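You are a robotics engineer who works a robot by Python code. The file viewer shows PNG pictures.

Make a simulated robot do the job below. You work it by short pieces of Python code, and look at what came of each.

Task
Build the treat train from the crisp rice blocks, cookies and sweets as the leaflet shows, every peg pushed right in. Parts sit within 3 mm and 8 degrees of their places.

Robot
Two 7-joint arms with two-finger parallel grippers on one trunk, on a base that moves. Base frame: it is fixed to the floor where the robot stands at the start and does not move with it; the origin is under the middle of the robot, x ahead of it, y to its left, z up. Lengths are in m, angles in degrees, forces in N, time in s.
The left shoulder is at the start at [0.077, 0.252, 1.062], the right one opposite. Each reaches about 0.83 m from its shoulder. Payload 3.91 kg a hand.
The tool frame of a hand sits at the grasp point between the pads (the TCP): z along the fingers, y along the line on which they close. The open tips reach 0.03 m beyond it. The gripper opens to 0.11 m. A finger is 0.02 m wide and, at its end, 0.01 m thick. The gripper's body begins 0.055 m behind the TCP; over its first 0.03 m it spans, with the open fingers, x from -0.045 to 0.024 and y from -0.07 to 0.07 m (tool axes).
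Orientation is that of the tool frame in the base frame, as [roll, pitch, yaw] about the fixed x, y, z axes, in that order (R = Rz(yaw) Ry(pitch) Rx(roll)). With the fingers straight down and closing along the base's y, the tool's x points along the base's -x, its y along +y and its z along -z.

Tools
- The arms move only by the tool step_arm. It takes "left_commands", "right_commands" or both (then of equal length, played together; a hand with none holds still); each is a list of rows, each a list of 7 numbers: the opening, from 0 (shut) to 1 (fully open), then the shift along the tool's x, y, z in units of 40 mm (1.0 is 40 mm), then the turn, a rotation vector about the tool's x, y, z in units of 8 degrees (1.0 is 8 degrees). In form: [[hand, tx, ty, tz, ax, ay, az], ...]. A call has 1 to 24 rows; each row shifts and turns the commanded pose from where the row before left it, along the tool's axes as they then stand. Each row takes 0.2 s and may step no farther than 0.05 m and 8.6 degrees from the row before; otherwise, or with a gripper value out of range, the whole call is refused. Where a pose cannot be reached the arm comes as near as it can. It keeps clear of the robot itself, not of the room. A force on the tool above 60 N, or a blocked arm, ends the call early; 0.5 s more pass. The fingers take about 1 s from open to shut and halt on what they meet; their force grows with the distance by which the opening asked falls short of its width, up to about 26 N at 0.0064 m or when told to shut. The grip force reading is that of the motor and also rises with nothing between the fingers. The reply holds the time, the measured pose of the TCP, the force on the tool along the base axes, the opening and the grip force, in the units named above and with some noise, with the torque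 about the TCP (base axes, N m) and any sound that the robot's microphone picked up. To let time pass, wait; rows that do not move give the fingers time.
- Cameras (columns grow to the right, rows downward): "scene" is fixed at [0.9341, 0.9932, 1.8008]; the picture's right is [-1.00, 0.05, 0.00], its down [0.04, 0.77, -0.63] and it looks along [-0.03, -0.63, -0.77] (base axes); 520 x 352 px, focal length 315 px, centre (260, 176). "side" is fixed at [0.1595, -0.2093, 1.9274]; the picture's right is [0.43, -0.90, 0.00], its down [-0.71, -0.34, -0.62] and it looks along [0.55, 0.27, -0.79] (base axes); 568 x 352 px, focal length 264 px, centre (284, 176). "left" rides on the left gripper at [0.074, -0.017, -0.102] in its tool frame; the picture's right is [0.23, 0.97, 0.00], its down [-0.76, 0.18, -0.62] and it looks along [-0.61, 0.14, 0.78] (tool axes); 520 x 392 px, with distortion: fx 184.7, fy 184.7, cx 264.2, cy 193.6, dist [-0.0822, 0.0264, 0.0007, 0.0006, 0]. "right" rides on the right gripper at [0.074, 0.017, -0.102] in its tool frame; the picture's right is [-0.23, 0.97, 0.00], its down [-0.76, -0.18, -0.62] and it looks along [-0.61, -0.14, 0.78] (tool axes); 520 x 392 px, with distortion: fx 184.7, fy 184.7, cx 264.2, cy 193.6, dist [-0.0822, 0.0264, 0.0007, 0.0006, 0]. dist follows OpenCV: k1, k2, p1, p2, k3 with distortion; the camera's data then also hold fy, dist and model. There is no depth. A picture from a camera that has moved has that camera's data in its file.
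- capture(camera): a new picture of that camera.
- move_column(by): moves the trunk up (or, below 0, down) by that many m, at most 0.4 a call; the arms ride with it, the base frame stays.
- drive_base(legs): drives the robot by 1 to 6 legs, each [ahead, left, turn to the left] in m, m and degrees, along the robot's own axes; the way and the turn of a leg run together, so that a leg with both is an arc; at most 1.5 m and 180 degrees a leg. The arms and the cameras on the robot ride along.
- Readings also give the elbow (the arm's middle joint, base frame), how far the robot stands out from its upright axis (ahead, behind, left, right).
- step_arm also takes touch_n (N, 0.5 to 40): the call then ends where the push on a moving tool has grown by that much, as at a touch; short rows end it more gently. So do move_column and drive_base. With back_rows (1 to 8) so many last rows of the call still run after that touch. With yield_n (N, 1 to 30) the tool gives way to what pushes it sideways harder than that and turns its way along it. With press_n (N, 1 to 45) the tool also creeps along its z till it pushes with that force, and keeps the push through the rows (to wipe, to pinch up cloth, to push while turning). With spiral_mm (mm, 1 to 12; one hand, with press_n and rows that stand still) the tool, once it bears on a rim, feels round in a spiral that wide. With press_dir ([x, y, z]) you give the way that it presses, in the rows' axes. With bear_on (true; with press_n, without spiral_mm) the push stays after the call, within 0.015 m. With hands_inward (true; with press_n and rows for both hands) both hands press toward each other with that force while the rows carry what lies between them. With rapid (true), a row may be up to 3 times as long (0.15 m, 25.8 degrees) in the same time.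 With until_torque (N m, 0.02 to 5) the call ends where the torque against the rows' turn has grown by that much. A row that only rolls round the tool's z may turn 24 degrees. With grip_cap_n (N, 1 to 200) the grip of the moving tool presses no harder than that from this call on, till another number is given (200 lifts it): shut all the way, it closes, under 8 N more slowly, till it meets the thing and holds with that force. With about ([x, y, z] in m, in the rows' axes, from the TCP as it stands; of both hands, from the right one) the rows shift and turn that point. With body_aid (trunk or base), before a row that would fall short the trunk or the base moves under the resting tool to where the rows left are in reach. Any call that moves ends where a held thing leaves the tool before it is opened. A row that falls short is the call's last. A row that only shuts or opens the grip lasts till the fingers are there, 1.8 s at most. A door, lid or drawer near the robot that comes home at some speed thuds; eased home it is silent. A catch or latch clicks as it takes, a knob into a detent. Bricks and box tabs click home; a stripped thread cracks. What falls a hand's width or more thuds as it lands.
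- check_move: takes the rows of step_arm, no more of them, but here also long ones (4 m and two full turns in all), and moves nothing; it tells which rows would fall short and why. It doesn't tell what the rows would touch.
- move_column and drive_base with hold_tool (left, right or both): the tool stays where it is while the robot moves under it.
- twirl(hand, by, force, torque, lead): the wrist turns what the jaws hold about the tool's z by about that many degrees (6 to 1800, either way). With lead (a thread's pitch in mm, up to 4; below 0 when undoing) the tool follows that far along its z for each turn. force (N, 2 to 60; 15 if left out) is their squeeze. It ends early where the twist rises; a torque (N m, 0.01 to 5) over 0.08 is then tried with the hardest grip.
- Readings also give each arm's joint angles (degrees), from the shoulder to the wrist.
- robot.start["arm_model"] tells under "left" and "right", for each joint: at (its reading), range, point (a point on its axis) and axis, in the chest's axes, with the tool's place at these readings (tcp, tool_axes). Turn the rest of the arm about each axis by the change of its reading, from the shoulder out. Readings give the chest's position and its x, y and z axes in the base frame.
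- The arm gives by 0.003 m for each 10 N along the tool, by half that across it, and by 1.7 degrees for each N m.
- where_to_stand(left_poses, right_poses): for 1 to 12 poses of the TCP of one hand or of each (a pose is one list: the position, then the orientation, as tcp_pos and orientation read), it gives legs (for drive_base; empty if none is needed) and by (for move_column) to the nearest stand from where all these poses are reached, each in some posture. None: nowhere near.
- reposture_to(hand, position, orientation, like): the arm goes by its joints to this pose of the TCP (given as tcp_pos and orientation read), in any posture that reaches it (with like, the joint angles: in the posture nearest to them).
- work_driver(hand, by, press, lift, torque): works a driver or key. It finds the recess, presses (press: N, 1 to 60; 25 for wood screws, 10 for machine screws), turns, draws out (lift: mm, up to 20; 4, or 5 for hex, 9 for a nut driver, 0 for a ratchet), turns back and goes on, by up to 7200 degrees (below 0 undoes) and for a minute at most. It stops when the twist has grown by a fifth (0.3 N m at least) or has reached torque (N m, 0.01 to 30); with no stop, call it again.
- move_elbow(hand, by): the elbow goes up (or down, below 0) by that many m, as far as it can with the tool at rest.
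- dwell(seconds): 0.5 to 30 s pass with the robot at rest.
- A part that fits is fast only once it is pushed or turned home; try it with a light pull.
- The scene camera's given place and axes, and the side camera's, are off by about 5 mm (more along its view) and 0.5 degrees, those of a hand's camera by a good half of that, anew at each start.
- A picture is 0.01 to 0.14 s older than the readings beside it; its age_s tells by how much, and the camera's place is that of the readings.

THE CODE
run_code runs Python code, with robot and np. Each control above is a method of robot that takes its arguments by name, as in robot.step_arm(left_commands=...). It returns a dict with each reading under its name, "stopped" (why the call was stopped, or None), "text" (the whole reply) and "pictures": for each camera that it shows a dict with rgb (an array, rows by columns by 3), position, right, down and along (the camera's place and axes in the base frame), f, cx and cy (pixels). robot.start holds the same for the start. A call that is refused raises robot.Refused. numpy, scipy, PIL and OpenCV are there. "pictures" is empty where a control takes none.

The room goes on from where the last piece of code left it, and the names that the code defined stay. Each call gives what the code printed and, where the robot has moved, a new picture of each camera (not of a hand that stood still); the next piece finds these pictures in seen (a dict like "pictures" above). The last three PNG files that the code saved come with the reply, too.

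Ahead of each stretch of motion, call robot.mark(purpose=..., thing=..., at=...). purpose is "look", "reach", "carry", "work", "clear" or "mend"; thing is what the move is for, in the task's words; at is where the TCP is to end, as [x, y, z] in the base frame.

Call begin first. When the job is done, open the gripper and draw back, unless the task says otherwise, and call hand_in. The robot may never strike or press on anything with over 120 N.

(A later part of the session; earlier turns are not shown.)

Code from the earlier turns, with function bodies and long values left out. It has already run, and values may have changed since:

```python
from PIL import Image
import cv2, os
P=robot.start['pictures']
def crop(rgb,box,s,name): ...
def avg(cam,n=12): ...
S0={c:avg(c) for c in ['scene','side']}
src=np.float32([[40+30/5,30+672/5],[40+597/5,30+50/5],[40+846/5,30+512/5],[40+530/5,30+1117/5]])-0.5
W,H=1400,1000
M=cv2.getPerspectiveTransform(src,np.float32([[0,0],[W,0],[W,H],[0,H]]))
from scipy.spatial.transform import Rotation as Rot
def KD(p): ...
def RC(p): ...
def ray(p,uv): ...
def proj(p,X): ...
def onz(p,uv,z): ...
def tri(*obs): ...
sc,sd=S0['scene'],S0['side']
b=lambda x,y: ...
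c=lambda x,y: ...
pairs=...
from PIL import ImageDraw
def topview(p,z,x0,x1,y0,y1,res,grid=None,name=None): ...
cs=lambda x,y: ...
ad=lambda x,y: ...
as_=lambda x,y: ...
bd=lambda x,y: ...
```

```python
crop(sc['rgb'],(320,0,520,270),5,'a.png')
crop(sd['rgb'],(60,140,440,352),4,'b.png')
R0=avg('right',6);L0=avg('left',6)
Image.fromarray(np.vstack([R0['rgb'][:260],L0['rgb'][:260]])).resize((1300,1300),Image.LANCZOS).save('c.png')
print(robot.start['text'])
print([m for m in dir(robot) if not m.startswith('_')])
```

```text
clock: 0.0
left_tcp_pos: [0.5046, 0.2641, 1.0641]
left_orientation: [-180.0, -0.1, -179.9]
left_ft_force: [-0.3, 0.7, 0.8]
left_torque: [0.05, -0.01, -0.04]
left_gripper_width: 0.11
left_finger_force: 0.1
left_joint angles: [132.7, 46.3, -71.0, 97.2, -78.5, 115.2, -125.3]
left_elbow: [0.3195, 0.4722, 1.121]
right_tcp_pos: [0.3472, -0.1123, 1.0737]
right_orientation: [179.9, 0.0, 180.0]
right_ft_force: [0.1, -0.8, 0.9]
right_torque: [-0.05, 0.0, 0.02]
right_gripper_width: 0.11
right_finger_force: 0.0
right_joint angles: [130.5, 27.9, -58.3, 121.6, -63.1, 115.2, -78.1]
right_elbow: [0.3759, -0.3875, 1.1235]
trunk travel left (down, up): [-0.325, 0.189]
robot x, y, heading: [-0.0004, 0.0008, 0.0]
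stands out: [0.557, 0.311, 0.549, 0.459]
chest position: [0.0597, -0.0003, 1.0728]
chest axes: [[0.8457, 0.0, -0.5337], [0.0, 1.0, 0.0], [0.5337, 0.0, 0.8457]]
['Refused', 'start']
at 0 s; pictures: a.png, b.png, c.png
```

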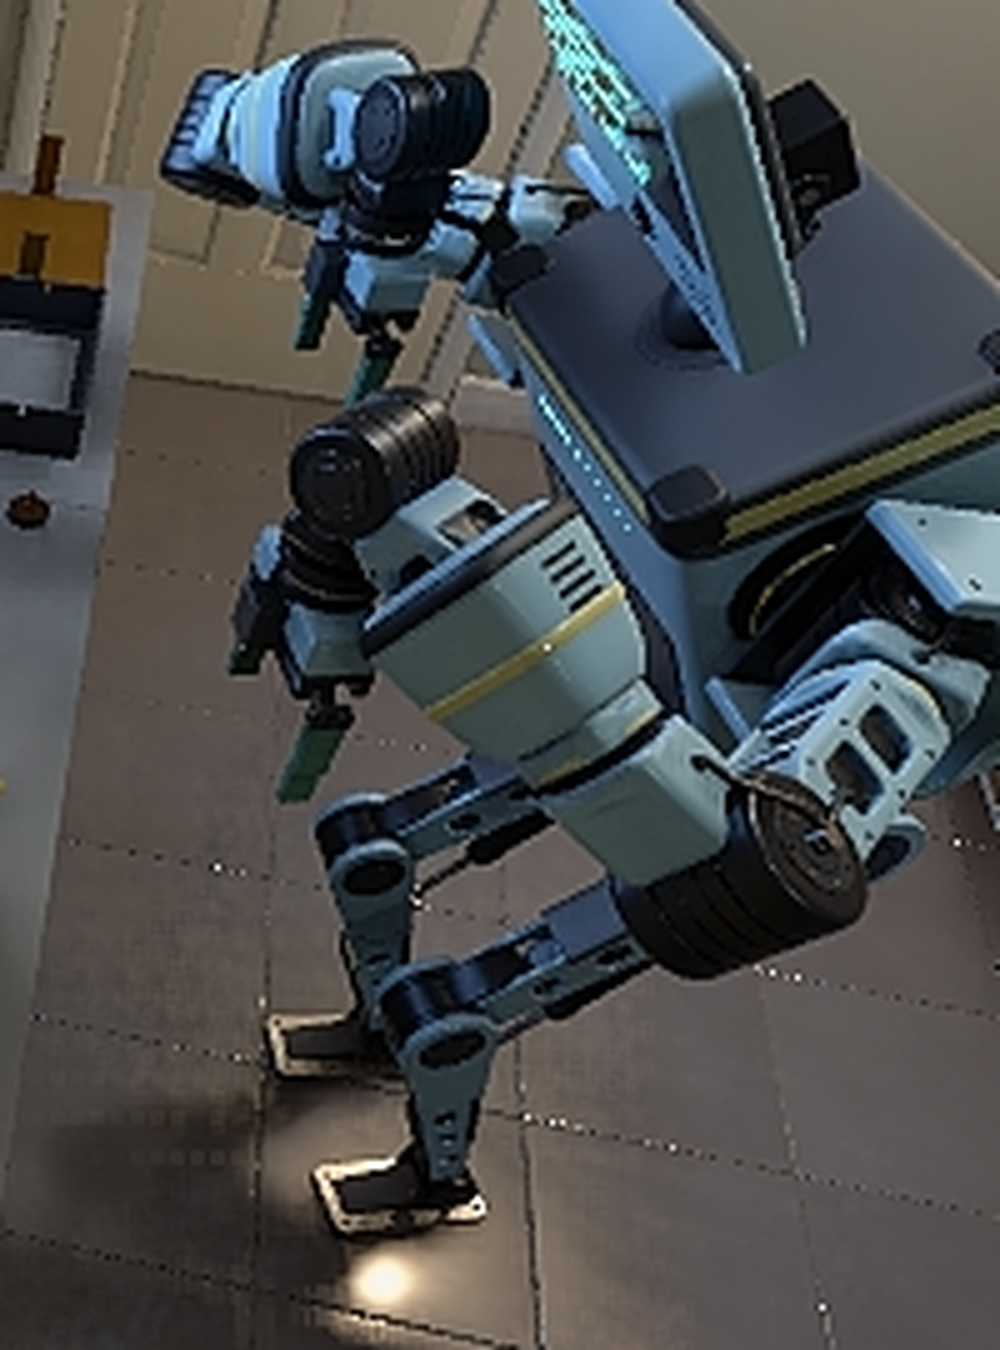

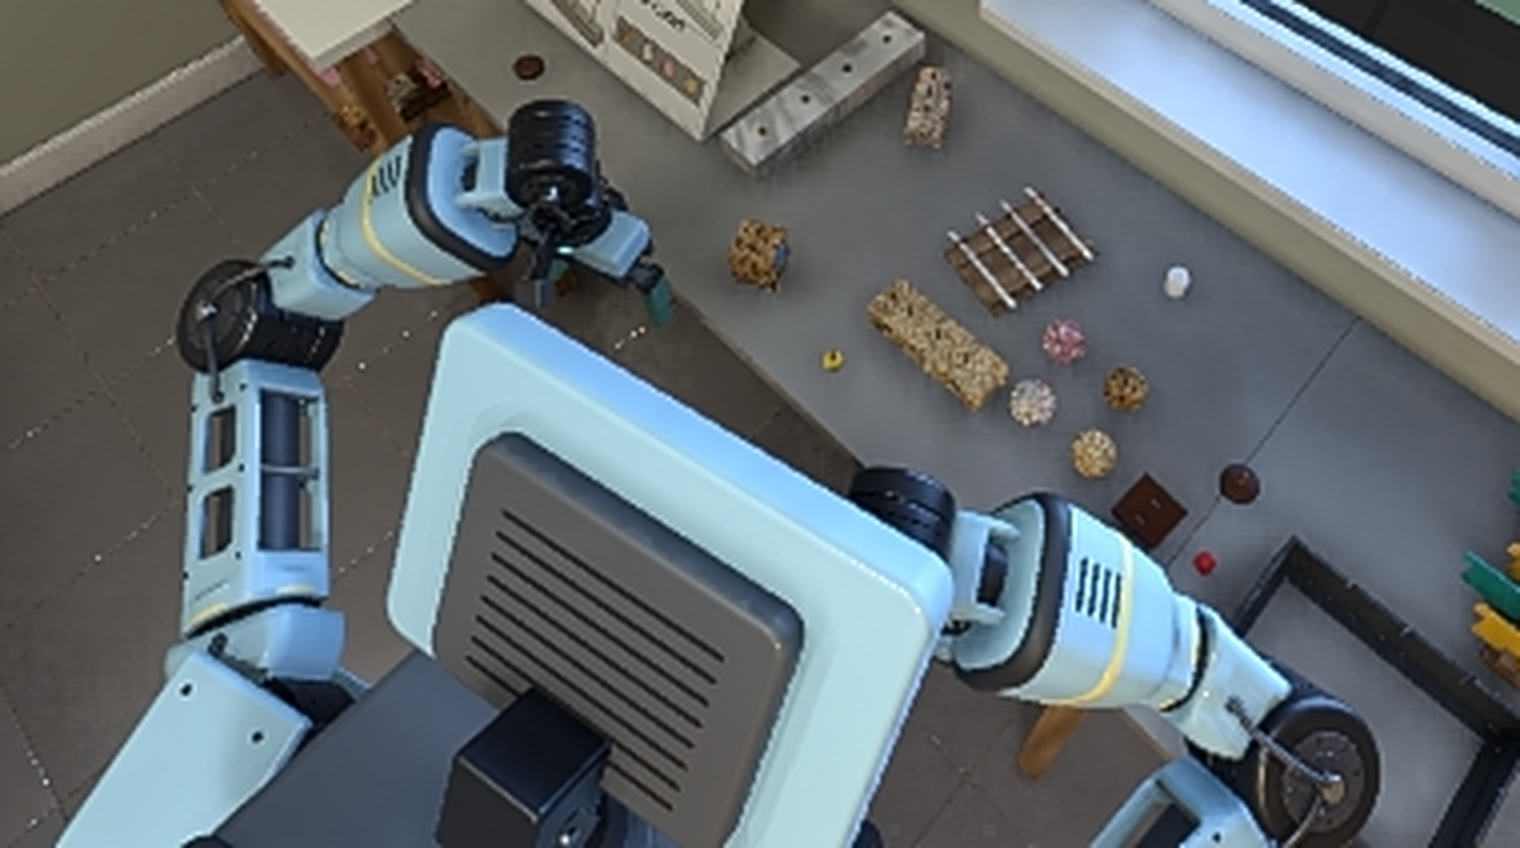

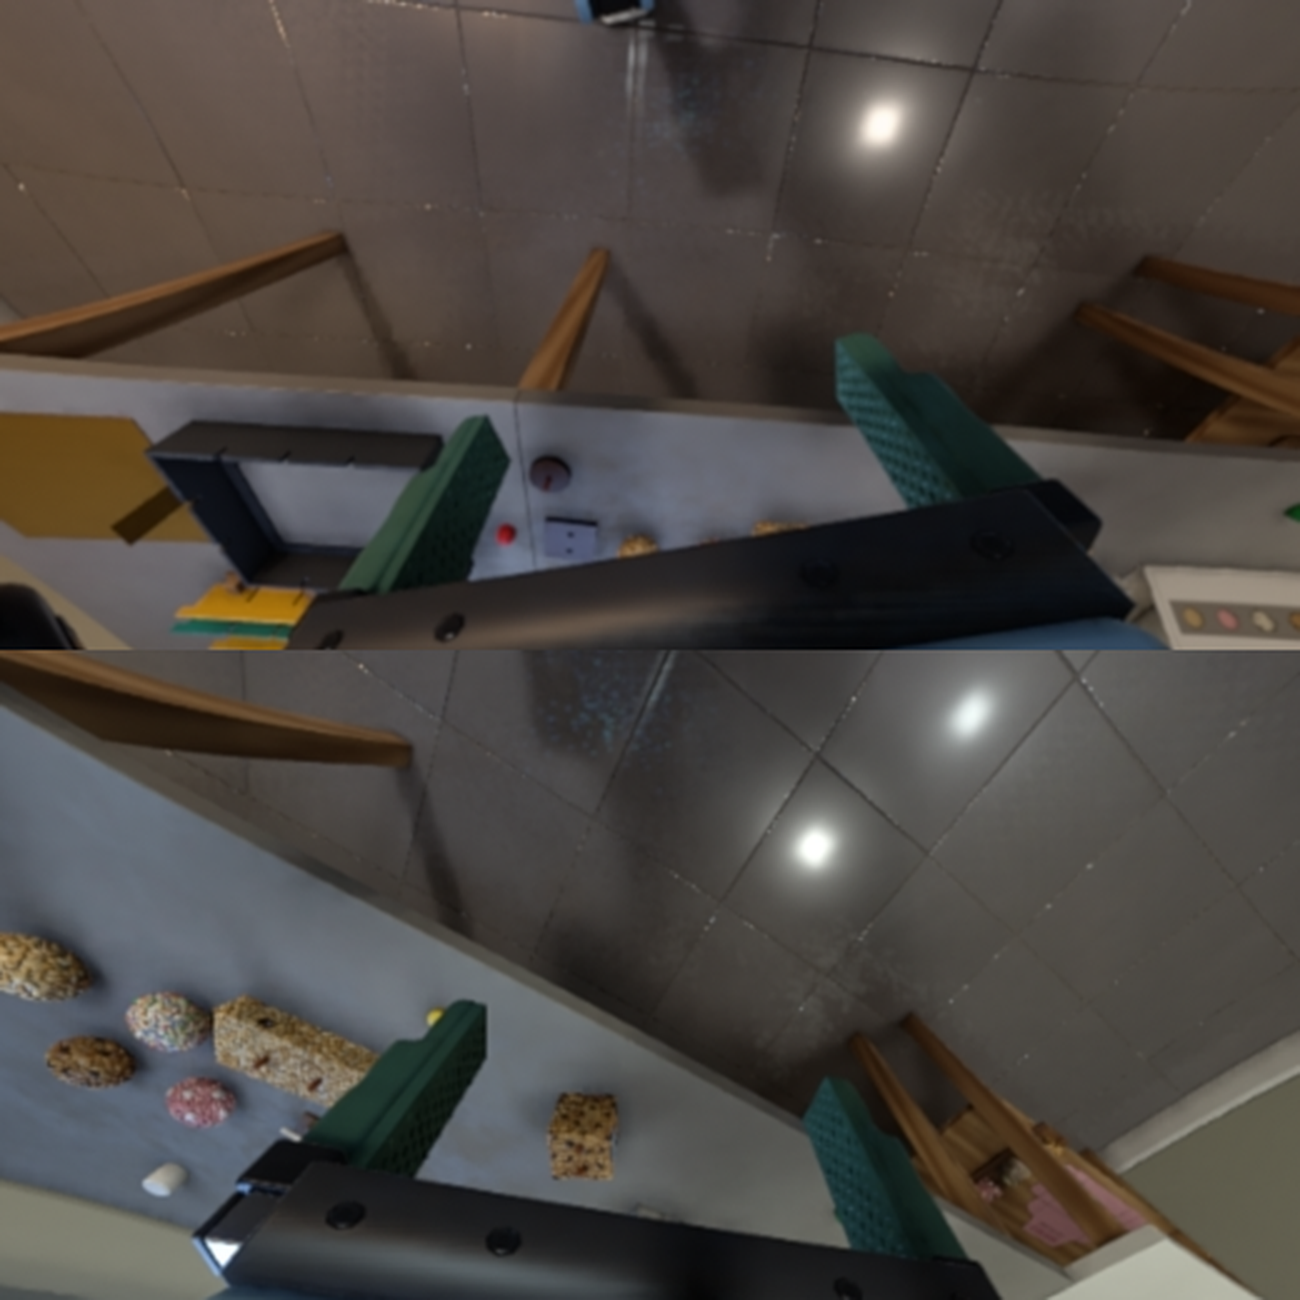

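```python
def zoom(p,box,s,name=None,pts=None,step=10,gain=1.0,sharp=0):
    x0,y0,x1,y1=[int(t) for t in box]
    rgb=p['rgb'].astype(np.float32)
    if sharp: rgb=rgb+sharp*(rgb-cv2.GaussianBlur(rgb,(0,0),1.2))
    rgb=np.clip(255*(np.clip(rgb,0,255)/255)**(1/gain),0,255).astype(np.uint8)
    im=Image.fromarray(rgb).crop((x0,y0,x1,y1)).resize((int((x1-x0)*s),int((y1-y0)*s)),Image.BICUBIC)
    d=ImageDraw.Draw(im)
    for x in range((x0//step+1)*step,x1,step): d.line([((x-x0)*s,0),((x-x0)*s,6)],fill=(255,255,0)); d.text(((x-x0)*s-8,7),str(x),fill=(255,255,0))
    for y in range((y0//step+1)*step,y1,step): d.line([(0,(y-y0)*s),(6,(y-y0)*s)],fill=(255,255,0)); d.text((8,(y-y0)*s-5),str(y),fill=(255,255,0))
    if pts is not None:
        for u,v in np.array(pts).reshape(-1,2):
            cx,cy=(u-x0)*s,(v-y0)*s; d.ellipse([cx-1.5,cy-1.5,cx+1.5,cy+1.5],fill=(0,255,255))
    if name: im.save(name)
    return im
zoom(L0,(75,125,165,195),14,'a.png',gain=1.3,sharp=1.5)
zoom(R0,(195,170,255,230),16,'b.png',gain=1.5,sharp=1.5)
im=cv2.warpPerspective(sc['rgb'],M,(W,H),flags=cv2.INTER_LINEAR); im=cv2.GaussianBlur(im,(0,0),3)
Image.fromarray(np.hstack([im[200:520,20:700]])).resize((1360,640),Image.BICUBIC).save('c.png')
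```

```text
at 0 s; pictures: a.png, b.png, c.png
```

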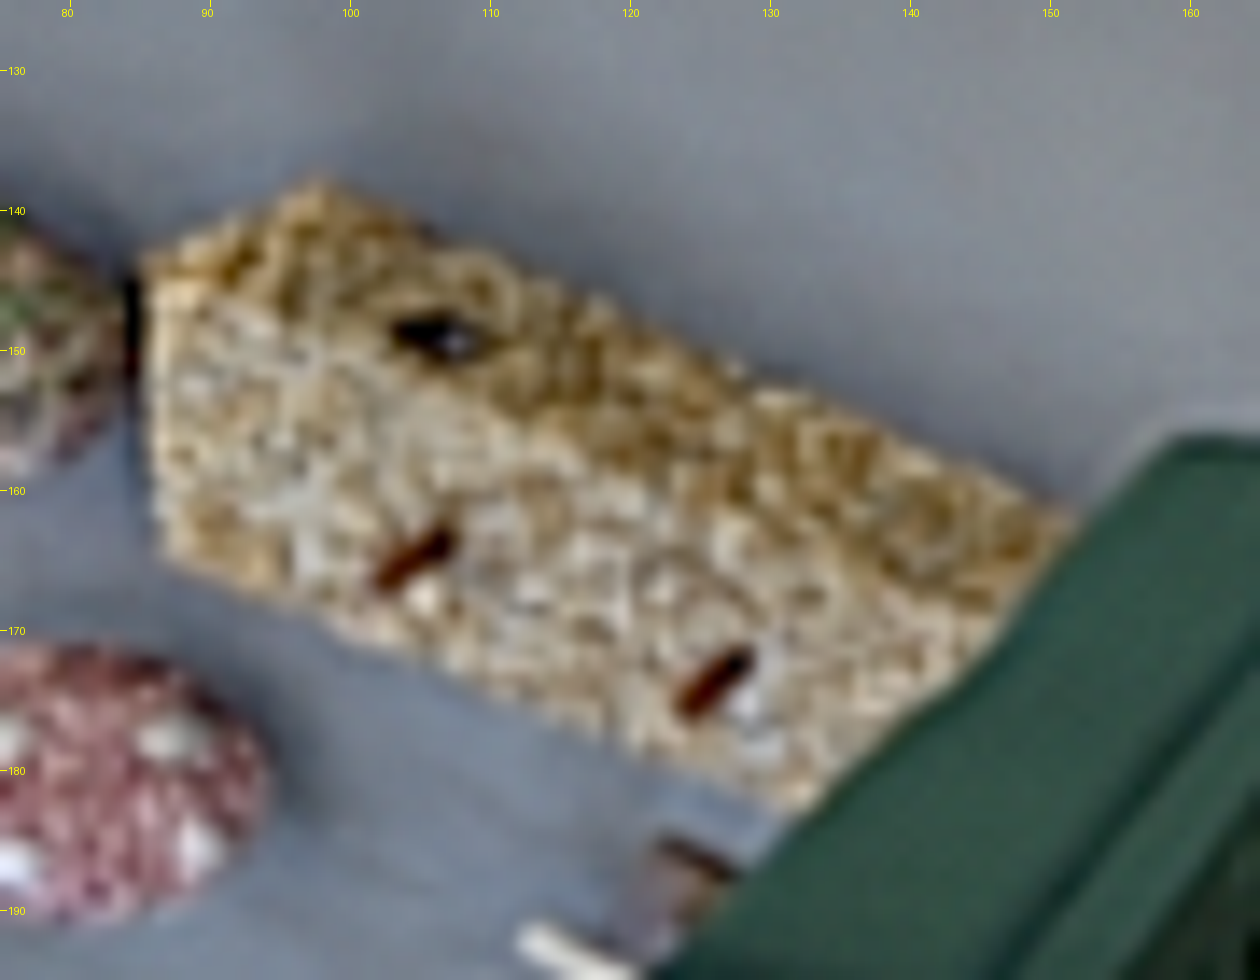

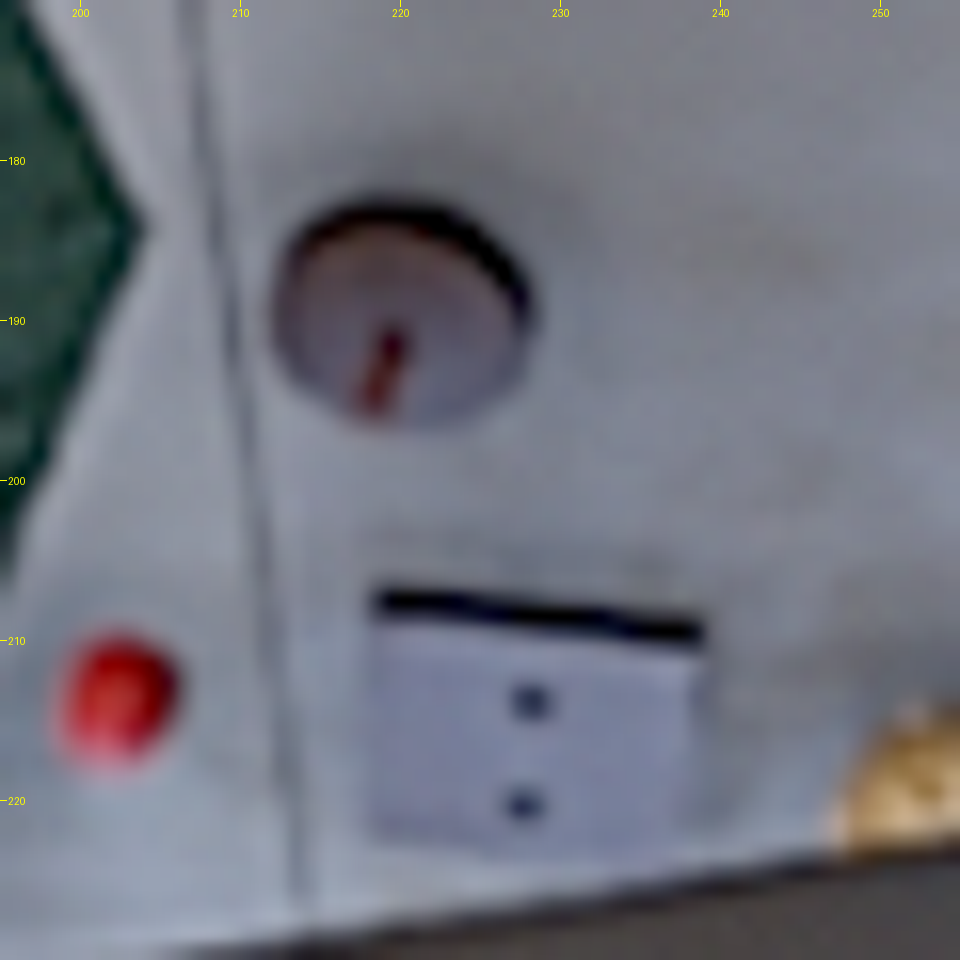

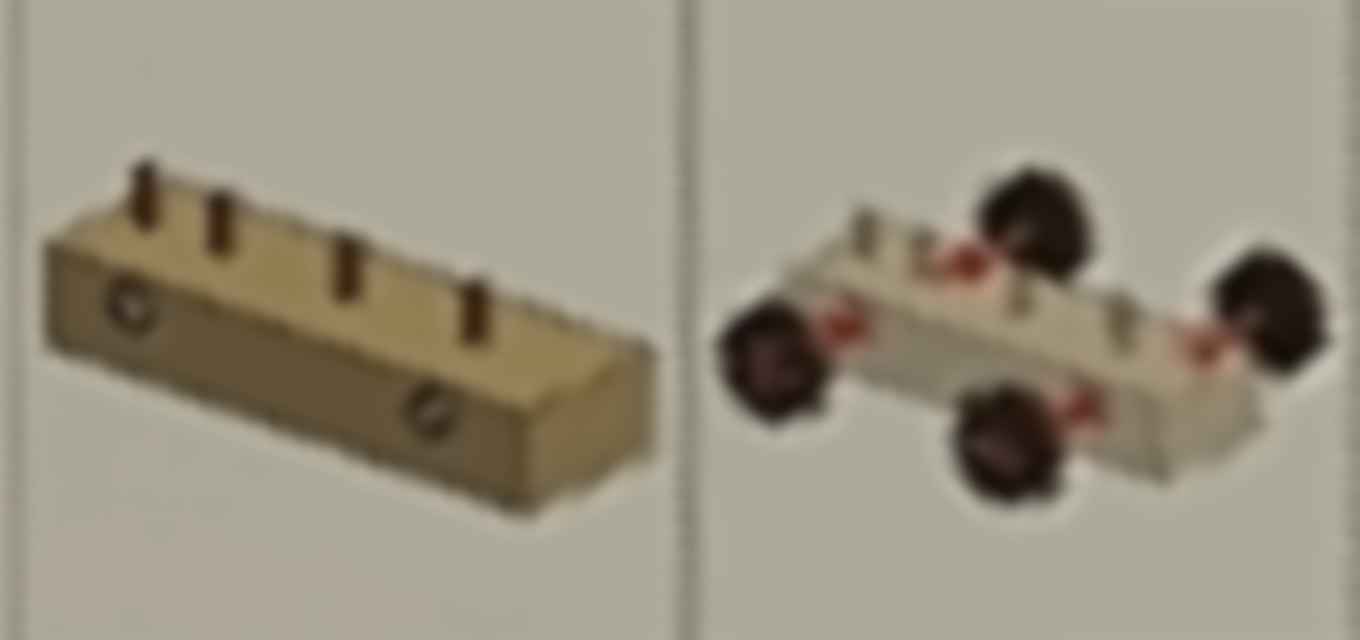

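```python
from scipy.optimize import least_squares
PSI=np.radians(-16.3); RT=Rot.from_euler('z',PSI).as_matrix()
def B(u,v,z): return RT@np.array([u,v,z],float)      # table frame -> base
def T(p): return RT.T@np.array(p,float)
def eul(R): return Rot.from_matrix(R).as_euler('xyz',degrees=True)
def mat(e): return Rot.from_euler('xyz',e,degrees=True).as_matrix()
def unit(a): a=np.array(a,float); return a/np.linalg.norm(a)
def frame(z,x,table=True):
    z=unit(z); x=unit(np.array(x,float)-np.dot(x,z)*z); R=np.stack([x,np.cross(z,x),z],1); return RT@R if table else R
AM=robot.start['arm_model']
def rod(a,t):
    K=np.array([[0,-a[2],a[1]],[a[2],0,-a[0]],[-a[1],a[0],0]]); return np.eye(3)+np.sin(t)*K+(1-np.cos(t))*K@K
AMn={h:dict(at=np.array(m['at']),rng=np.array(m['range']),pt=np.array(m['point']),ax=np.array([unit(a) for a in m['axis']]),tcp=np.array(m['tcp']),R=np.array(m['tool_axes'])) for h,m in AM.items()}
CH0=(np.array(robot.start['chest position']),np.array(robot.start['chest axes']).T)
for h in AMn:
    a=AMn[h]['R']; print(h,eul(CH0[1]@a),eul(CH0[1]@a.T),CH0[0]+CH0[1]@AMn[h]['tcp'])
    AMn[h]['R']=Rot.from_matrix(a.T).as_matrix()
def fk(h,q,ch):
    m=AMn[h]; R=ch[1].copy(); t=ch[0].copy(); pts=[];axs=[]
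    for i in range(7):
        pts.append(R@m['pt'][i]+t); axs.append(R@m['ax'][i])
        Ri=rod(m['ax'][i],np.radians(q[i]-m['at'][i])); t=t+R@(m['pt'][i]-Ri@m['pt'][i]); R=R@Ri
    return R@m['tcp']+t,R@m['R'],np.array(pts),np.array(axs)
def ik(h,p,R,ch,q0,w=None,it=60,pull=None):
    m=AMn[h]; q=np.array(q0,float); lo,hi=m['rng'][:,0],m['rng'][:,1]
    for k in range(it):
        P_,R_,pts,axs=fk(h,q,ch); e=np.r_[p-P_,0.2*Rot.from_matrix(R@R_.T).as_rotvec()]
        if np.linalg.norm(e)<2e-5: break
        J=np.vstack([np.cross(axs,P_-pts).T,0.2*axs.T])
        free=np.ones(7)
        for _ in range(3):
            Jf=J*free; dq=np.degrees(Jf.T@np.linalg.solve(Jf@Jf.T+1e-5*np.eye(6),e))
            bad=((q<=lo+1e-6)&(dq<0))|((q>=hi-1e-6)&(dq>0))
            if not bad.any(): break
            free[bad]=0
        s=np.abs(dq).max(); dq*=min(1,12/max(s,1e-9)); q=np.clip(q+dq,lo,hi)
    return q,np.linalg.norm(e)
def chest_at(u,v,hd=0,ch=CH0):
    Rz=Rot.from_euler('z',PSI+np.radians(hd)).as_matrix(); return (B(u,v,0)+Rz@ch[0],Rz@ch[1])
print(fk('left',AMn['left']['at'],CH0)[2])
# table edge and wall direction
for nm,p,uvs in [('L',L0,[(126,90),(279,166)]),('R',R0,[(150,159),(339,170)])]:
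    print(nm,[T(onz(p,uv,0.797)) for uv in uvs])
for k,p in {'popTR':[0.9884,0.3705,1.0638],'popBR':[0.8444,0.4108,0.8033],'popTL':[1.1053,0.771,1.0627],'popBL':[0.9614,0.8112,0.8068],'backR':[1.0216,0.3578,0.8],'ledge':[1.0356,0.2415,1.125],'sill':[1.0628,0.1035,1.0036],'wC':[1.1575,0.4671,0.8048]}.items(): print(k,T(p))
print('leg',T(onz(R0,(240,101),0)),T(onz(R0,(431,124),0)))
zoom(sd,(225,115,300,185),14,'a.png',gain=1.5)
```

```text
left [ 179.9336  -64.5051 -179.8905] [-179.9977   -0.0048 -179.9428] [0.5045 0.2652 1.0631]
right [-179.9225  -64.5385  179.932 ] [-179.9708    0.0286  179.9839] [ 0.3472 -0.1134  1.0744]
[[0.0766 0.1817 1.0621]
 [0.0766 0.2517 1.0621]
 [0.1445 0.3239 1.0746]
 [0.321  0.4728 1.1172]
 [0.395  0.4194 1.1644]
 [0.5045 0.2652 1.2532]
 [0.5045 0.2652 1.1981]]
L [array([0.5141, 0.1629, 0.797 ]), array([0.5145, 0.4946, 0.797 ])]
R [array([ 0.5024, -0.2742,  0.797 ]), array([0.5089, 0.177 , 0.797 ])]
popTR [0.8447 0.633  1.0638]
popBR [0.6952 0.6313 0.8033]
popTL [0.8445 1.0502 1.0627]
popBL [0.6951 1.0484 0.8068]
backR [0.8801 0.6301 0.8   ]
ledge [0.9262 0.5225 1.125 ]
sill [0.991  0.3976 1.0036]
wC [0.9799 0.7732 0.8048]
leg [ 0.5348 -0.1467  0.    ] [0.5831 1.093  0.    ]
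at 0 s; pictures: a.png
```

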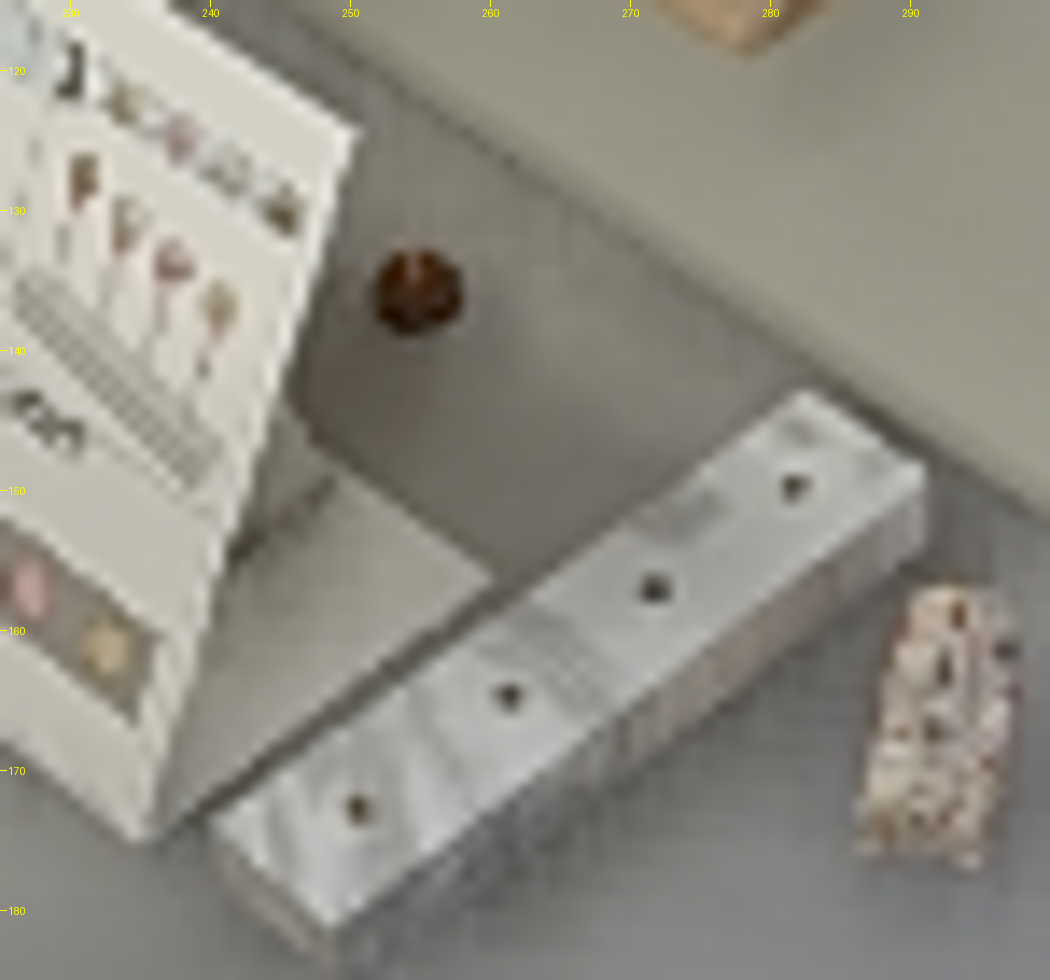

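```python
ZT=0.798
def sdbox(P,c,hw,R=np.eye(3)):
    d=np.abs((P-c)@R)-hw; return np.linalg.norm(np.maximum(d,0),axis=1)+np.minimum(d.max(1),0)
def bx(u0,u1,v0,v1,z0,z1): return (np.array([u0+u1,v0+v1,z0+z1])/2,np.array([u1-u0,v1-v0,z1-z0])/2,np.eye(3))
a_=unit([0.15,0,0.262]); OBS={'leaflet':(np.array([0.77,0.84,0.933]),np.array([0.152,0.21,0.003]),np.stack([a_,[0,1,0],np.cross(a_,[0,1,0])],1)),
 'strut':bx(0.80,0.88,0.70,0.98,0.8,0.95),'ledge':bx(0.926,1.05,0.52,2,1.10,1.45),'sill':bx(0.985,1.2,-1,0.40,0.97,1.005),'wall':bx(1.04,1.3,-1,2,0,2),
 'table':bx(0.52,1.04,-1,1.2,0.76,ZT),'bar':bx(0.70,1.03,0.53,0.605,0.79,0.84)}
def spheres(h,q,ch):
    p,R,pts,axs=fk(h,q,ch); S=[];nm=[]
    def add(n,c,r): S.append(np.r_[c,r]); nm.append(n)
    for t in np.linspace(0.1,1,6): add('upper',pts[1]+t*(pts[3]-pts[1]),0.05)
    for s in(-1,1): add('elbow',pts[3]+s*0.03*axs[3],0.05)
    for t,r in[(0.2,0.05),(0.38,0.055),(0.52,0.07),(0.66,0.075),(0.85,0.045)]: add('fore',pts[3]+t*(pts[5]-pts[3]),r)
    for s in(-1,1): add('wrist',pts[5]+s*0.025*axs[5],0.045)
    add('wrist',p+R@[0,0,-0.13],0.045)
    for y in(-0.05,0,0.05):
        for x in(-0.025,0.005): add('body',p+R@[x,y,-0.078],0.025)
    add('cam',p+R@[0.074,-0.017 if h=='left' else 0.017,-0.112],0.025)
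    return np.array(S),nm
def clear(h,q,ch,obs=None):
    S,nm=spheres(h,q,ch); Pt=S[:,:3]@RT; best=(9,'','')
    for k,o in (obs or OBS).items():
        d=sdbox(Pt,*o)-S[:,3]; i=d.argmin()
        if d[i]<best[0]: best=(round(float(d[i]),3),k,nm[i])
    return best
def margin(h,q): r=AMn[h]['rng']; return float(np.minimum(q-r[:,0],r[:,1]-q).min())
def tiltframe(head,el):   # heading in table frame (0=+u,90=+v), elevation below horizontal; camera side up/back
    a,e=np.radians(head),np.radians(el); hz=np.array([np.cos(a),np.sin(a),0])
    return frame(hz*np.cos(e)-np.array([0,0,np.sin(e)]),-(hz*np.sin(e)+np.array([0,0,np.cos(e)])))
import time
rng=np.random.default_rng(0); res={'left':[],'right':[]}
t0=time.time()
while time.time()-t0<50:
    h=['left','right'][rng.integers(2)]
    u=rng.uniform(0.25,0.37); v=rng.uniform(-0.05,0.3) if h=='left' else rng.uniform(0.4,0.8); hd=rng.uniform(-25,30)
    head=rng.uniform(45,95); el=rng.uniform(35,80); R=tiltframe(head,el); flip=rng.integers(2)
    if flip: R=R@np.diag([-1,-1,1.])
    p=B(0.98,0.773,ZT+0.008)-0.03*R[:,2]; ch=chest_at(u,v,hd)
    if np.linalg.norm(p-0.19*R[:,2]-(ch[0]+ch[1]@AMn[h]['pt'][1]))>0.62: continue
    q0=AMn[h]['at']+rng.normal(0,35,7); q0=np.clip(q0,AMn[h]['rng'][:,0],AMn[h]['rng'][:,1])
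    q,e=ik(h,p,R,ch,q0,it=25)
    if e<1e-3: res[h].append((clear(h,q,ch,{k:o for k,o in OBS.items() if k!='table'}),round(u,2),round(v,2),round(hd),round(head),round(el),flip,q.round(),T(fk(h,q,ch)[2][3]).round(2)))
for h in res:
    print(h,len(res[h]))
    for r in sorted(res[h],key=lambda r:-r[0][0])[:14]: print(r)
```

```text
left 735
((0.002, 'wall', 'body'), 0.34, 0.2, -9, 71, 53, np.int64(0), array([  95.,   -1.,   67.,   78.,  113.,   68., -166.]), array([0.75, 0.41, 0.92]))
((-0.001, 'strut', 'body'), 0.32, 0.17, -8, 66, 48, np.int64(0), array([  96.,    0.,   69.,   75.,  116.,   60., -172.]), array([0.74, 0.39, 0.92]))
((-0.003, 'leaflet', 'fore'), 0.34, 0.21, 6, 77, 48, np.int64(0), array([  87.,    1.,   21.,   58.,  131.,   83., -131.]), array([0.67, 0.51, 0.89]))
((-0.003, 'strut', 'body'), 0.33, 0.1, -23, 71, 42, np.int64(1), array([-24., 134., -42.,  75.,  97., -15., -59.]), array([0.78, 0.45, 1.17]))
((-0.007, 'wall', 'body'), 0.33, 0.26, -23, 78, 59, np.int64(0), array([  83.,   12.,   60.,   88.,  125.,   90., -158.]), array([0.77, 0.45, 0.87]))
((-0.009, 'strut', 'body'), 0.35, 0.15, 15, 68, 37, np.int64(1), array([ 124.,  -18.,  123.,   54., -164.,  -23., -116.]), array([0.7 , 0.43, 1.06]))
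((-0.01, 'bar', 'cam'), 0.3, 0.04, -19, 77, 42, np.int64(0), array([  84.,   73.,  -54.,   43., -143.,   64., -102.]), array([0.66, 0.51, 1.  ]))
((-0.01, 'bar', 'cam'), 0.34, 0.03, -23, 84, 43, np.int64(0), array([ 111.,   86., -102.,   52., -127.,   63.,  -89.]), array([0.68, 0.52, 1.05]))
((-0.01, 'leaflet', 'fore'), 0.27, 0.29, 0, 76, 46, np.int64(0), array([  98.,   -8.,   47.,   45.,  100.,   70., -125.]), array([0.66, 0.51, 0.95]))
((-0.01, 'bar', 'cam'), 0.35, -0.02, -12, 70, 39, np.int64(0), array([ 102.,   74.,  -86.,   44., -133.,   50., -104.]), array([0.65, 0.49, 1.02]))
((-0.011, 'bar', 'cam'), 0.36, 0.23, 10, 71, 39, np.int64(0), array([  84.,  -19.,   37.,   70.,  110.,   64., -142.]), array([0.67, 0.45, 0.88]))
((-0.012, 'leaflet', 'fore'), 0.36, 0.02, -13, 83, 47, np.int64(0), array([ 114.,   72., -100.,   46., -124.,   65.,  -96.]), array([0.68, 0.52, 1.04]))
((-0.013, 'wall', 'body'), 0.3, 0.09, -19, 89, 42, np.int64(0), array([-45., 141., -34.,  46., -30.,  38., -91.]), array([0.76, 0.43, 1.09]))
((-0.013, 'bar', 'cam'), 0.29, 0.06, -24, 84, 41, np.int64(0), array([ 128.,   75., -133.,   42., -114.,   59.,  -86.]), array([0.69, 0.5 , 1.05]))
right 1052
((0.006, 'wall', 'body'), 0.34, 0.56, 4, 76, 38, np.int64(1), array([  94.,   -3.,  -59.,   56., -106.,   51.,  -32.]), array([0.73, 0.38, 0.92]))
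((0.006, 'wall', 'body'), 0.35, 0.5, 29, 77, 37, np.int64(1), array([ 127.,   32., -119.,   88., -111.,   12.,   30.]), array([0.88, 0.33, 1.07]))
((0.004, 'strut', 'body'), 0.35, 0.71, 28, 59, 62, np.int64(0), array([  75.,   46.,  -38.,  108., -122.,   84., -169.]), array([0.81, 0.42, 0.9 ]))
((0.004, 'wall', 'body'), 0.31, 0.65, 1, 75, 49, np.int64(1), array([  98.,   -3.,  -54.,   49., -109.,   65.,  -38.]), array([0.7 , 0.45, 0.94]))
((0.004, 'wall', 'body'), 0.34, 0.63, 19, 67, 57, np.int64(0), array([ 118.,   31.,  -96.,   87.,  -99.,   49., -170.]), array([0.83, 0.38, 1.04]))
((0.004, 'strut', 'body'), 0.37, 0.46, 19, 76, 42, np.int64(1), array([ 131.,    2., -128.,   65.,  -50.,   13.,  -16.]), array([0.83, 0.36, 1.09]))
((0.004, 'strut', 'body'), 0.34, 0.79, -12, 76, 45, np.int64(1), array([108.,   5., -81.,  55., -74.,  55., -50.]), array([0.68, 0.46, 0.98]))
((0.004, 'wall', 'body'), 0.35, 0.71, 29, 70, 52, np.int64(0), array([ 120.,   63., -102.,  109., -100.,   40., -172.]), array([0.83, 0.36, 1.05]))
((0.004, 'strut', 'body'), 0.27, 0.78, 27, 76, 45, np.int64(1), array([ 80.,  60., -49.,  89., -85.,  54., -35.]), array([0.72, 0.41, 0.95]))
((0.004, 'strut', 'body'), 0.36, 0.6, 7, 76, 45, np.int64(1), array([103.,  12., -77.,  72., -99.,  48., -16.]), array([0.78, 0.36, 0.96]))
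((0.004, 'wall', 'body'), 0.33, 0.77, 7, 76, 44, np.int64(1), array([103.,  34., -77.,  80., -82.,  49., -35.]), array([0.73, 0.4 , 0.97]))
((0.004, 'ledge', 'fore'), 0.37, 0.55, 22, 69, 53, np.int64(0), array([ 129.,   24., -114.,   87.,  -97.,   34., -157.]), array([0.87, 0.37, 1.09]))
((0.004, 'wall', 'body'), 0.31, 0.73, -6, 76, 42, np.int64(1), array([101.,   2., -64.,  48., -87.,  59., -51.]), array([0.68, 0.46, 0.95]))
((0.003, 'wall', 'body'), 0.35, 0.57, 23, 68, 66, np.int64(1), array([ 100.,   19.,  -63.,   77., -118.,   79.,    5.]), array([0.83, 0.41, 0.95]))
at 0 s; pictures: none, as the robot has not moved
```

```python
CAMN={'left':dict(t=np.array([0.074,-0.017,-0.102])),'right':dict(t=np.array([0.074,0.017,-0.102]))}
st=robot.start
for h,p in (('left',L0),('right',R0)):
    Rt=mat(st[h+'_orientation']); pt=np.array(st[h+'_tcp_pos'])
    print(h,Rt.T@(p['position']-pt),'\n',RC(p)@Rt)
def tipcorners(w): return np.array([[x,s*(w/2+dy),0.03] for s in(-1,1) for x,dy in((0.01,0.01),(0.01,0),(-0.01,0))])
ims=[]
for h,p in (('left',L0),('right',R0)):
    Rt=mat(st[h+'_orientation']); pt=np.array(st[h+'_tcp_pos']); uv=proj(p,tipcorners(0.11)@Rt.T+pt); print(uv)
    row=[]
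    for k in(0,1):
        cx,cy=uv[3*k+1]; row.append(np.array(zoom(p,(int(cx)-25,int(cy)-12,int(cx)+25,int(cy)+38),12,pts=uv,gain=1.6,sharp=1)))
    ims.append(np.hstack(row))
Image.fromarray(np.vstack(ims)).save('a.png')
```

```text
left [ 0.0736 -0.0164 -0.1026] 
 [[ 0.2266  0.974  -0.0011]
 [-0.7593  0.176  -0.6265]
 [-0.61    0.1427  0.7794]]
right [ 0.0742  0.016  -0.1033] 
 [[-0.2277  0.9737  0.0022]
 [-0.7612 -0.1765 -0.624 ]
 [-0.6072 -0.1438  0.7814]]
[[181.6732 135.885 ]
 [195.0165 138.5127]
 [194.8431 161.3634]
 [340.8004 169.4286]
 [330.0812 167.0109]
 [320.4048 185.7942]]
[[189.067  170.1161]
 [199.7036 167.7132]
 [209.2182 186.3665]
 [347.3152 136.681 ]
 [334.0099 139.3108]
 [334.1764 162.0195]]
at 0 s; pictures: a.png
```

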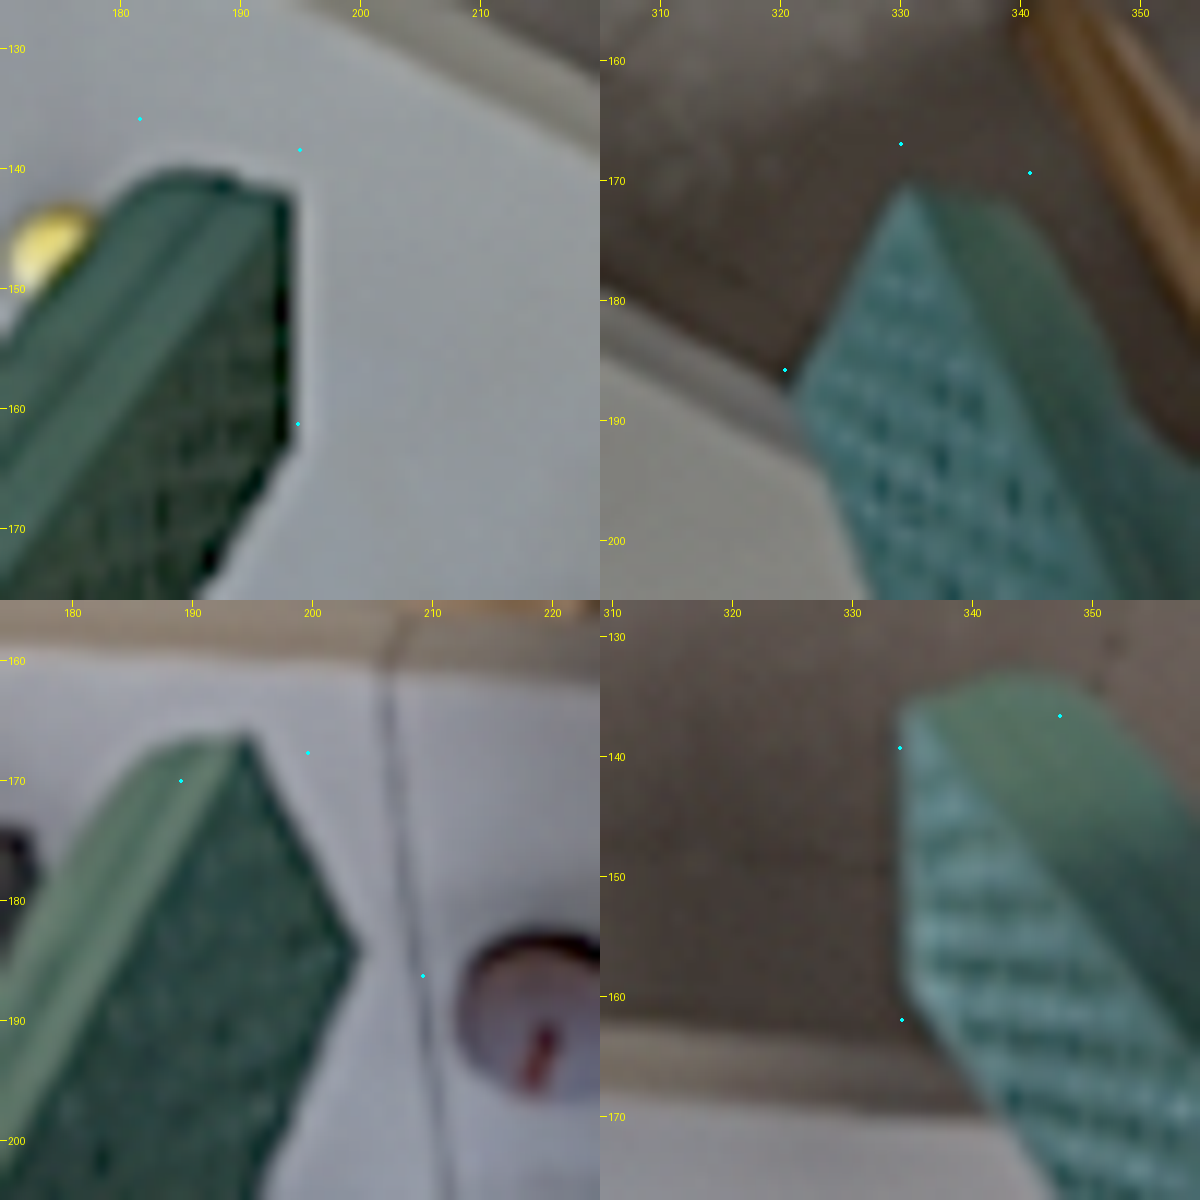

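```python
for h in('left','right'):
    A=[]
    for i in range(40):
        r=robot.capture(camera=h); p=r['pictures'][h]
        A.append(np.r_[p['position'],p['along'],r.get(h+'_tcp_pos',[0,0,0]),Rot.from_matrix(mat(r.get(h+'_orientation',[0,0,0]))@mat([180,0,180]).T).as_rotvec(degrees=True)])
    A=np.array(A); print(h,A.mean(0),'\n',A.std(0))
print(r['text'])
```

```text
left [   0.4312    0.2476    1.1668    0.6084    0.1438   -0.7805    0.        0.        0.       -0.     -180.       -0.    ] 
 [0. 0. 0. 0. 0. 0. 0. 0. 0. 0. 0. 0.]
right [   0.273    -0.0965    1.177     0.6072   -0.1424   -0.7816    0.        0.        0.       -0.     -180.       -0.    ] 
 [0. 0. 0. 0. 0. 0. 0. 0. 0. 0. 0. 0.]
taken
at 0 s; pictures: none, as the robot has not moved
```

```python
from scipy.spatial.transform import Slerp
for h,s in(('left',1),('right',-1)):
    al=unit([-0.6080,0.1424*s,0.7811]); rt=unit([0.228*s,0.9737,0]); rt=unit(rt-al*(rt@al)); CAMN[h]['R']=np.array([rt,np.cross(al,rt),al])  # rows: cam axes in tool
CAL={h:np.zeros(6) for h in CAMN}
def toolpose(h,p):
    Rt=Rot.from_matrix(RC(p).T@CAMN[h]['R']).as_matrix(); return np.array(p['position'])-Rt@CAMN[h]['t'],Rt
def camat(h,p,pt,Rt,cal=None):
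    c=CAL[h] if cal is None else cal; q=dict(p); Rc=CAMN[h]['R']@Rot.from_rotvec(c[3:]).as_matrix().T@Rt.T
    q['position']=pt+Rt@(CAMN[h]['t']+c[:3]); q['right'],q['down'],q['along']=Rc; q['tp'],q['tR'],q['h']=pt,Rt,h; return q
def fixed(h,p,cal=None): return camat(h,p,*((p['tp'],p['tR']) if 'tp' in p else toolpose(h,p)),cal=cal)
def intool(p,cal=None): return camat(p['h'],p,np.zeros(3),np.eye(3),cal)
L0=fixed('left',L0);R0=fixed('right',R0)
def padc(w): return np.array([[x,s*w/2,0.03] for s in(-1,1) for x in(0.01,-0.01)])
PAD={'left':[(0.11,[(194.6,141.7),(194.6,163.2),(330.8,170.0),(320.9,188.2)])],'right':[(0.11,[(194.6,165.8),(204.2,184.3),(333.9,135.3),(334.0,158.8)])]}
for h,p in(('left',L0),('right',R0)):
    f=lambda c:np.r_[np.concatenate([(proj(intool(p,c),padc(w))-np.array(uv)).ravel()/0.4 for w,uv in PAD[h]]),c[:3]/0.003,c[3:]/np.radians(0.3)]
    s=least_squares(f,np.zeros(6),x_scale=1e-3); CAL[h]=s.x; print(h,s.x[:3],np.degrees(s.x[3:]),s.fun[:8]*0.4, toolpose(h,P[h])[0])
ch=chest_at(0.23,0.22)
DOWN=lambda head:tiltframe(head,90)
tests=[('right','B',B(0.59,-0.117,0.83),DOWN(0)),('right','A',B(0.775,-0.156,0.83),DOWN(0)),('right','ho',B(0.70,0.17,0.97),frame([0,1,0],[0,0,1])),('right','ho2',B(0.70,0.17,0.97),frame([0,1,0],[-1,0,0])),
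('left','ho',B(0.70,0.23,0.97),frame([0,-1,0],[-1,0,0])),('left','ho2',B(0.70,0.23,0.97),frame([0,-1,0],[0,0,1])),('left','ins',B(0.64,0.24,0.92),frame([0,-1,0],[-1,0,0])),
('right','ch0',B(0.678,0.19,0.835),DOWN(90)),('right','ch0b',B(0.678,0.19,0.835),DOWN(-90)),('right','ch1',B(0.68,0.19,0.93),DOWN(0)),('right','ch2',B(0.68,0.19,0.93),DOWN(180)),('left','D',B(0.619,0.911,0.83),DOWN(0))]
for h,n,p,R in tests:
    q,e=ik(h,p,R,ch,AMn[h]['at']); print(h,n,q.round(),round(e,4),T(fk(h,q,ch)[2][3]).round(2),clear(h,q,ch))
```

```text
left [0.0006 0.0004 0.0015] [ 0.0246 -0.0828  0.0298] [ 0.1627 -0.6308 -0.0045  0.675  -0.136  -0.2528 -0.0363  0.2584] [0.5053 0.2648 1.0649]
right [-0.0044 -0.0001  0.0026] [-0.0343 -0.1314 -0.0081] [-0.2018 -0.4858  0.4303  0.4475 -0.1343 -0.1315 -0.04    0.2353] [ 0.3469 -0.1135  1.0749]
right B [  88.   78.  -62.  136.  -99.   90. -125.] 0.0 [ 0.39 -0.35  1.02] (0.085, 'table', 'body')
right A [ 100.   57.  -66.   92. -102.   96. -147.] 0.0 [ 0.5 -0.3  1. ] (0.085, 'table', 'body')
right ho [ 75.  42. -46. 113. -52.  41. -61.] 0.0 [ 0.5  -0.24  0.88] (0.017, 'table', 'elbow')
right ho2 [  66.   33.  -32.  113.  -65.   52. -142.] 0.0 [ 0.49 -0.2   0.84] (-0.008, 'table', 'elbow')
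left ho [  78.   37.  -51.  112.  -57.   37. -147.] 0.0 [0.52 0.66 0.88] (0.01, 'table', 'elbow')
left ho2 [ 89.  43. -65. 112. -40.  29. -69.] 0.0 [0.53 0.68 0.93] (0.053, 'table', 'elbow')
left ins [  69.   44.  -53.  122.  -57.   31. -154.] 0.0 [0.47 0.68 0.87] (0.023, 'table', 'elbow')
right ch0 [ 130.   30. -103.  110.  -93.   81. -172.] 0.1142 [ 0.61 -0.17  1.1 ] (0.099, 'table', 'body')
right ch0b [112.  19. -85. 106. -99.  94.  -4.] 0.0 [ 0.63 -0.11  1.01] (0.09, 'table', 'body')
right ch1 [116.  17. -73. 105. -92. 106. -93.] 0.0 [ 0.63 -0.1   1.04] (0.159, 'table', 'elbow')
right ch2 [131.  19. -90. 105. -81.  90.  86.] 0.0 [ 0.63 -0.11  1.11] (0.185, 'table', 'body')
left D [  32.   92.  -10.   85.  -95.   79. -172.] 0.0587 [0.34 0.8  1.07] (0.041, 'leaflet', 'body')
at 0 s; pictures: none, as the robot has not moved
```

```python
LAST={}; LOG=[]
def upd(r):
    for k,v in r.items():
        if k not in('pictures','text'): LAST[k]=v
    return r
upd(robot.start)
def chest(): return (np.array(LAST['chest position']),np.array(LAST['chest axes']).T)
def shot(h,n=3):
    p=avg(h,n); return fixed(h,p)
def pose(h): return toolpose(h,robot.capture(camera=h)['pictures'][h])
def report(r,hs=('left','right')):
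    print('t',r.get('clock'),'stopped:',r['stopped'])
    for h in hs:
        if h+'_tcp_pos' not in r: continue
        p,R=pose(h); d=np.array(r[h+'_tcp_pos'])-p; a=Rot.from_matrix(R.T@mat(r[h+'_orientation'])).as_rotvec(degrees=True)
        LOG.append((h,R.T@d,a))
        print(h,'T',T(p),'z',T(R[:,2]).round(3),'x',T(R[:,0]).round(3),'rd',(d*1000).round(1),'w',r[h+'_gripper_width'],'gf',r[h+'_finger_force'],'F',T(r[h+'_ft_force']).round(1),'\n    q',r[h+'_joint angles'],'elb',T(r[h+'_elbow']).round(3),clear(h,np.array(r[h+'_joint angles']),chest()))
    extra=[l for l in r['text'].split('\n') if not l.startswith(('left_','right_','clock','trunk travel','robot x','stands out','chest '))]
    if extra: print(extra)
def leg_to(u,v,hd):
    x,y,h0=LAST['robot x, y, heading']; th=PSI+np.radians(hd)-np.radians(h0); d=B(u,v,0)[:2]-[x,y]
    a=-(np.radians(h0)+th/2); k=1 if abs(th)<1e-6 else (th/2)/np.sin(th/2)
    return [float(k*(np.cos(a)*d[0]-np.sin(a)*d[1])),float(k*(np.sin(a)*d[0]+np.cos(a)*d[1])),float(np.degrees(th))]
lg=leg_to(0.23,0.20,0); print(lg)
robot.mark(purpose='reach',thing='cookie wheel',at=list(map(float,B(0.585,-0.115,0.83))))
r=upd(robot.drive_base(legs=[lg])); print(r['text']); report(r); print(T([*LAST['robot x, y, heading'][:2],0]),r['pictures'].keys())
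```

```text
[0.25740663313422957, 0.1651953840439171, -16.3]
clock: 2.4
left_tcp_pos: [0.8377, 0.2431, 1.0629]
left_orientation: [-180.0, 0.0, 163.9]
left_ft_force: [0.5, 0.3, 0.4]
left_torque: [-0.01, 0.02, 0.02]
left_gripper_width: 0.11
left_finger_force: 0.0
left_joint angles: [132.7, 46.3, -71.0, 97.2, -78.5, 115.2, -125.3]
left_elbow: [0.7182, 0.4925, 1.1168]
right_tcp_pos: [0.5813, -0.0779, 1.0742]
right_orientation: [-180.0, 0.0, 163.9]
right_ft_force: [-0.7, -1.0, 0.5]
right_torque: [-0.01, 0.06, 0.02]
right_gripper_width: 0.11
right_finger_force: 0.1
right_joint angles: [130.5, 27.9, -58.3, 121.6, -63.1, 115.2, -78.1]
right_elbow: [0.5349, -0.3477, 1.1232]
trunk travel left (down, up): [-0.325, 0.189]
robot x, y, heading: [0.2781, 0.127, -16.0]
stands out: [0.557, 0.311, 0.549, 0.459]
chest position: [0.3374, 0.111, 1.0738]
chest axes: [[0.8124, -0.234, -0.534], [0.2767, 0.961, -0.0002], [0.5132, -0.1476, 0.8455]]
t 2.4 stopped: None
left T [0.7377 0.4684 1.063 ] z [-0.004 -0.003 -1.   ] x [-1.    -0.003  0.004] rd [-1.8  0.6 -0.1] w 0.11 gf 0.0 F [0.4 0.4 0.4] 
    q [132.7, 46.3, -71.0, 97.2, -78.5, 115.2, -125.3] elb [0.551 0.674 1.117] (0.128, 'ledge', 'wrist')
right T [0.5817 0.0892 1.0743] z [-0.002 -0.    -1.   ] x [-1.    -0.006  0.002] rd [-2.1 -0.2 -0.1] w 0.11 gf 0.1 F [-0.4 -1.2  0.5] 
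    q [130.5, 27.9, -58.3, 121.6, -63.1, 115.2, -78.1] elb [ 0.611 -0.184  1.123] (0.25, 'table', 'elbow')
[0.2313 0.1999 0.    ] dict_keys([])
at 2 s; pictures: scene, right, left, side
```

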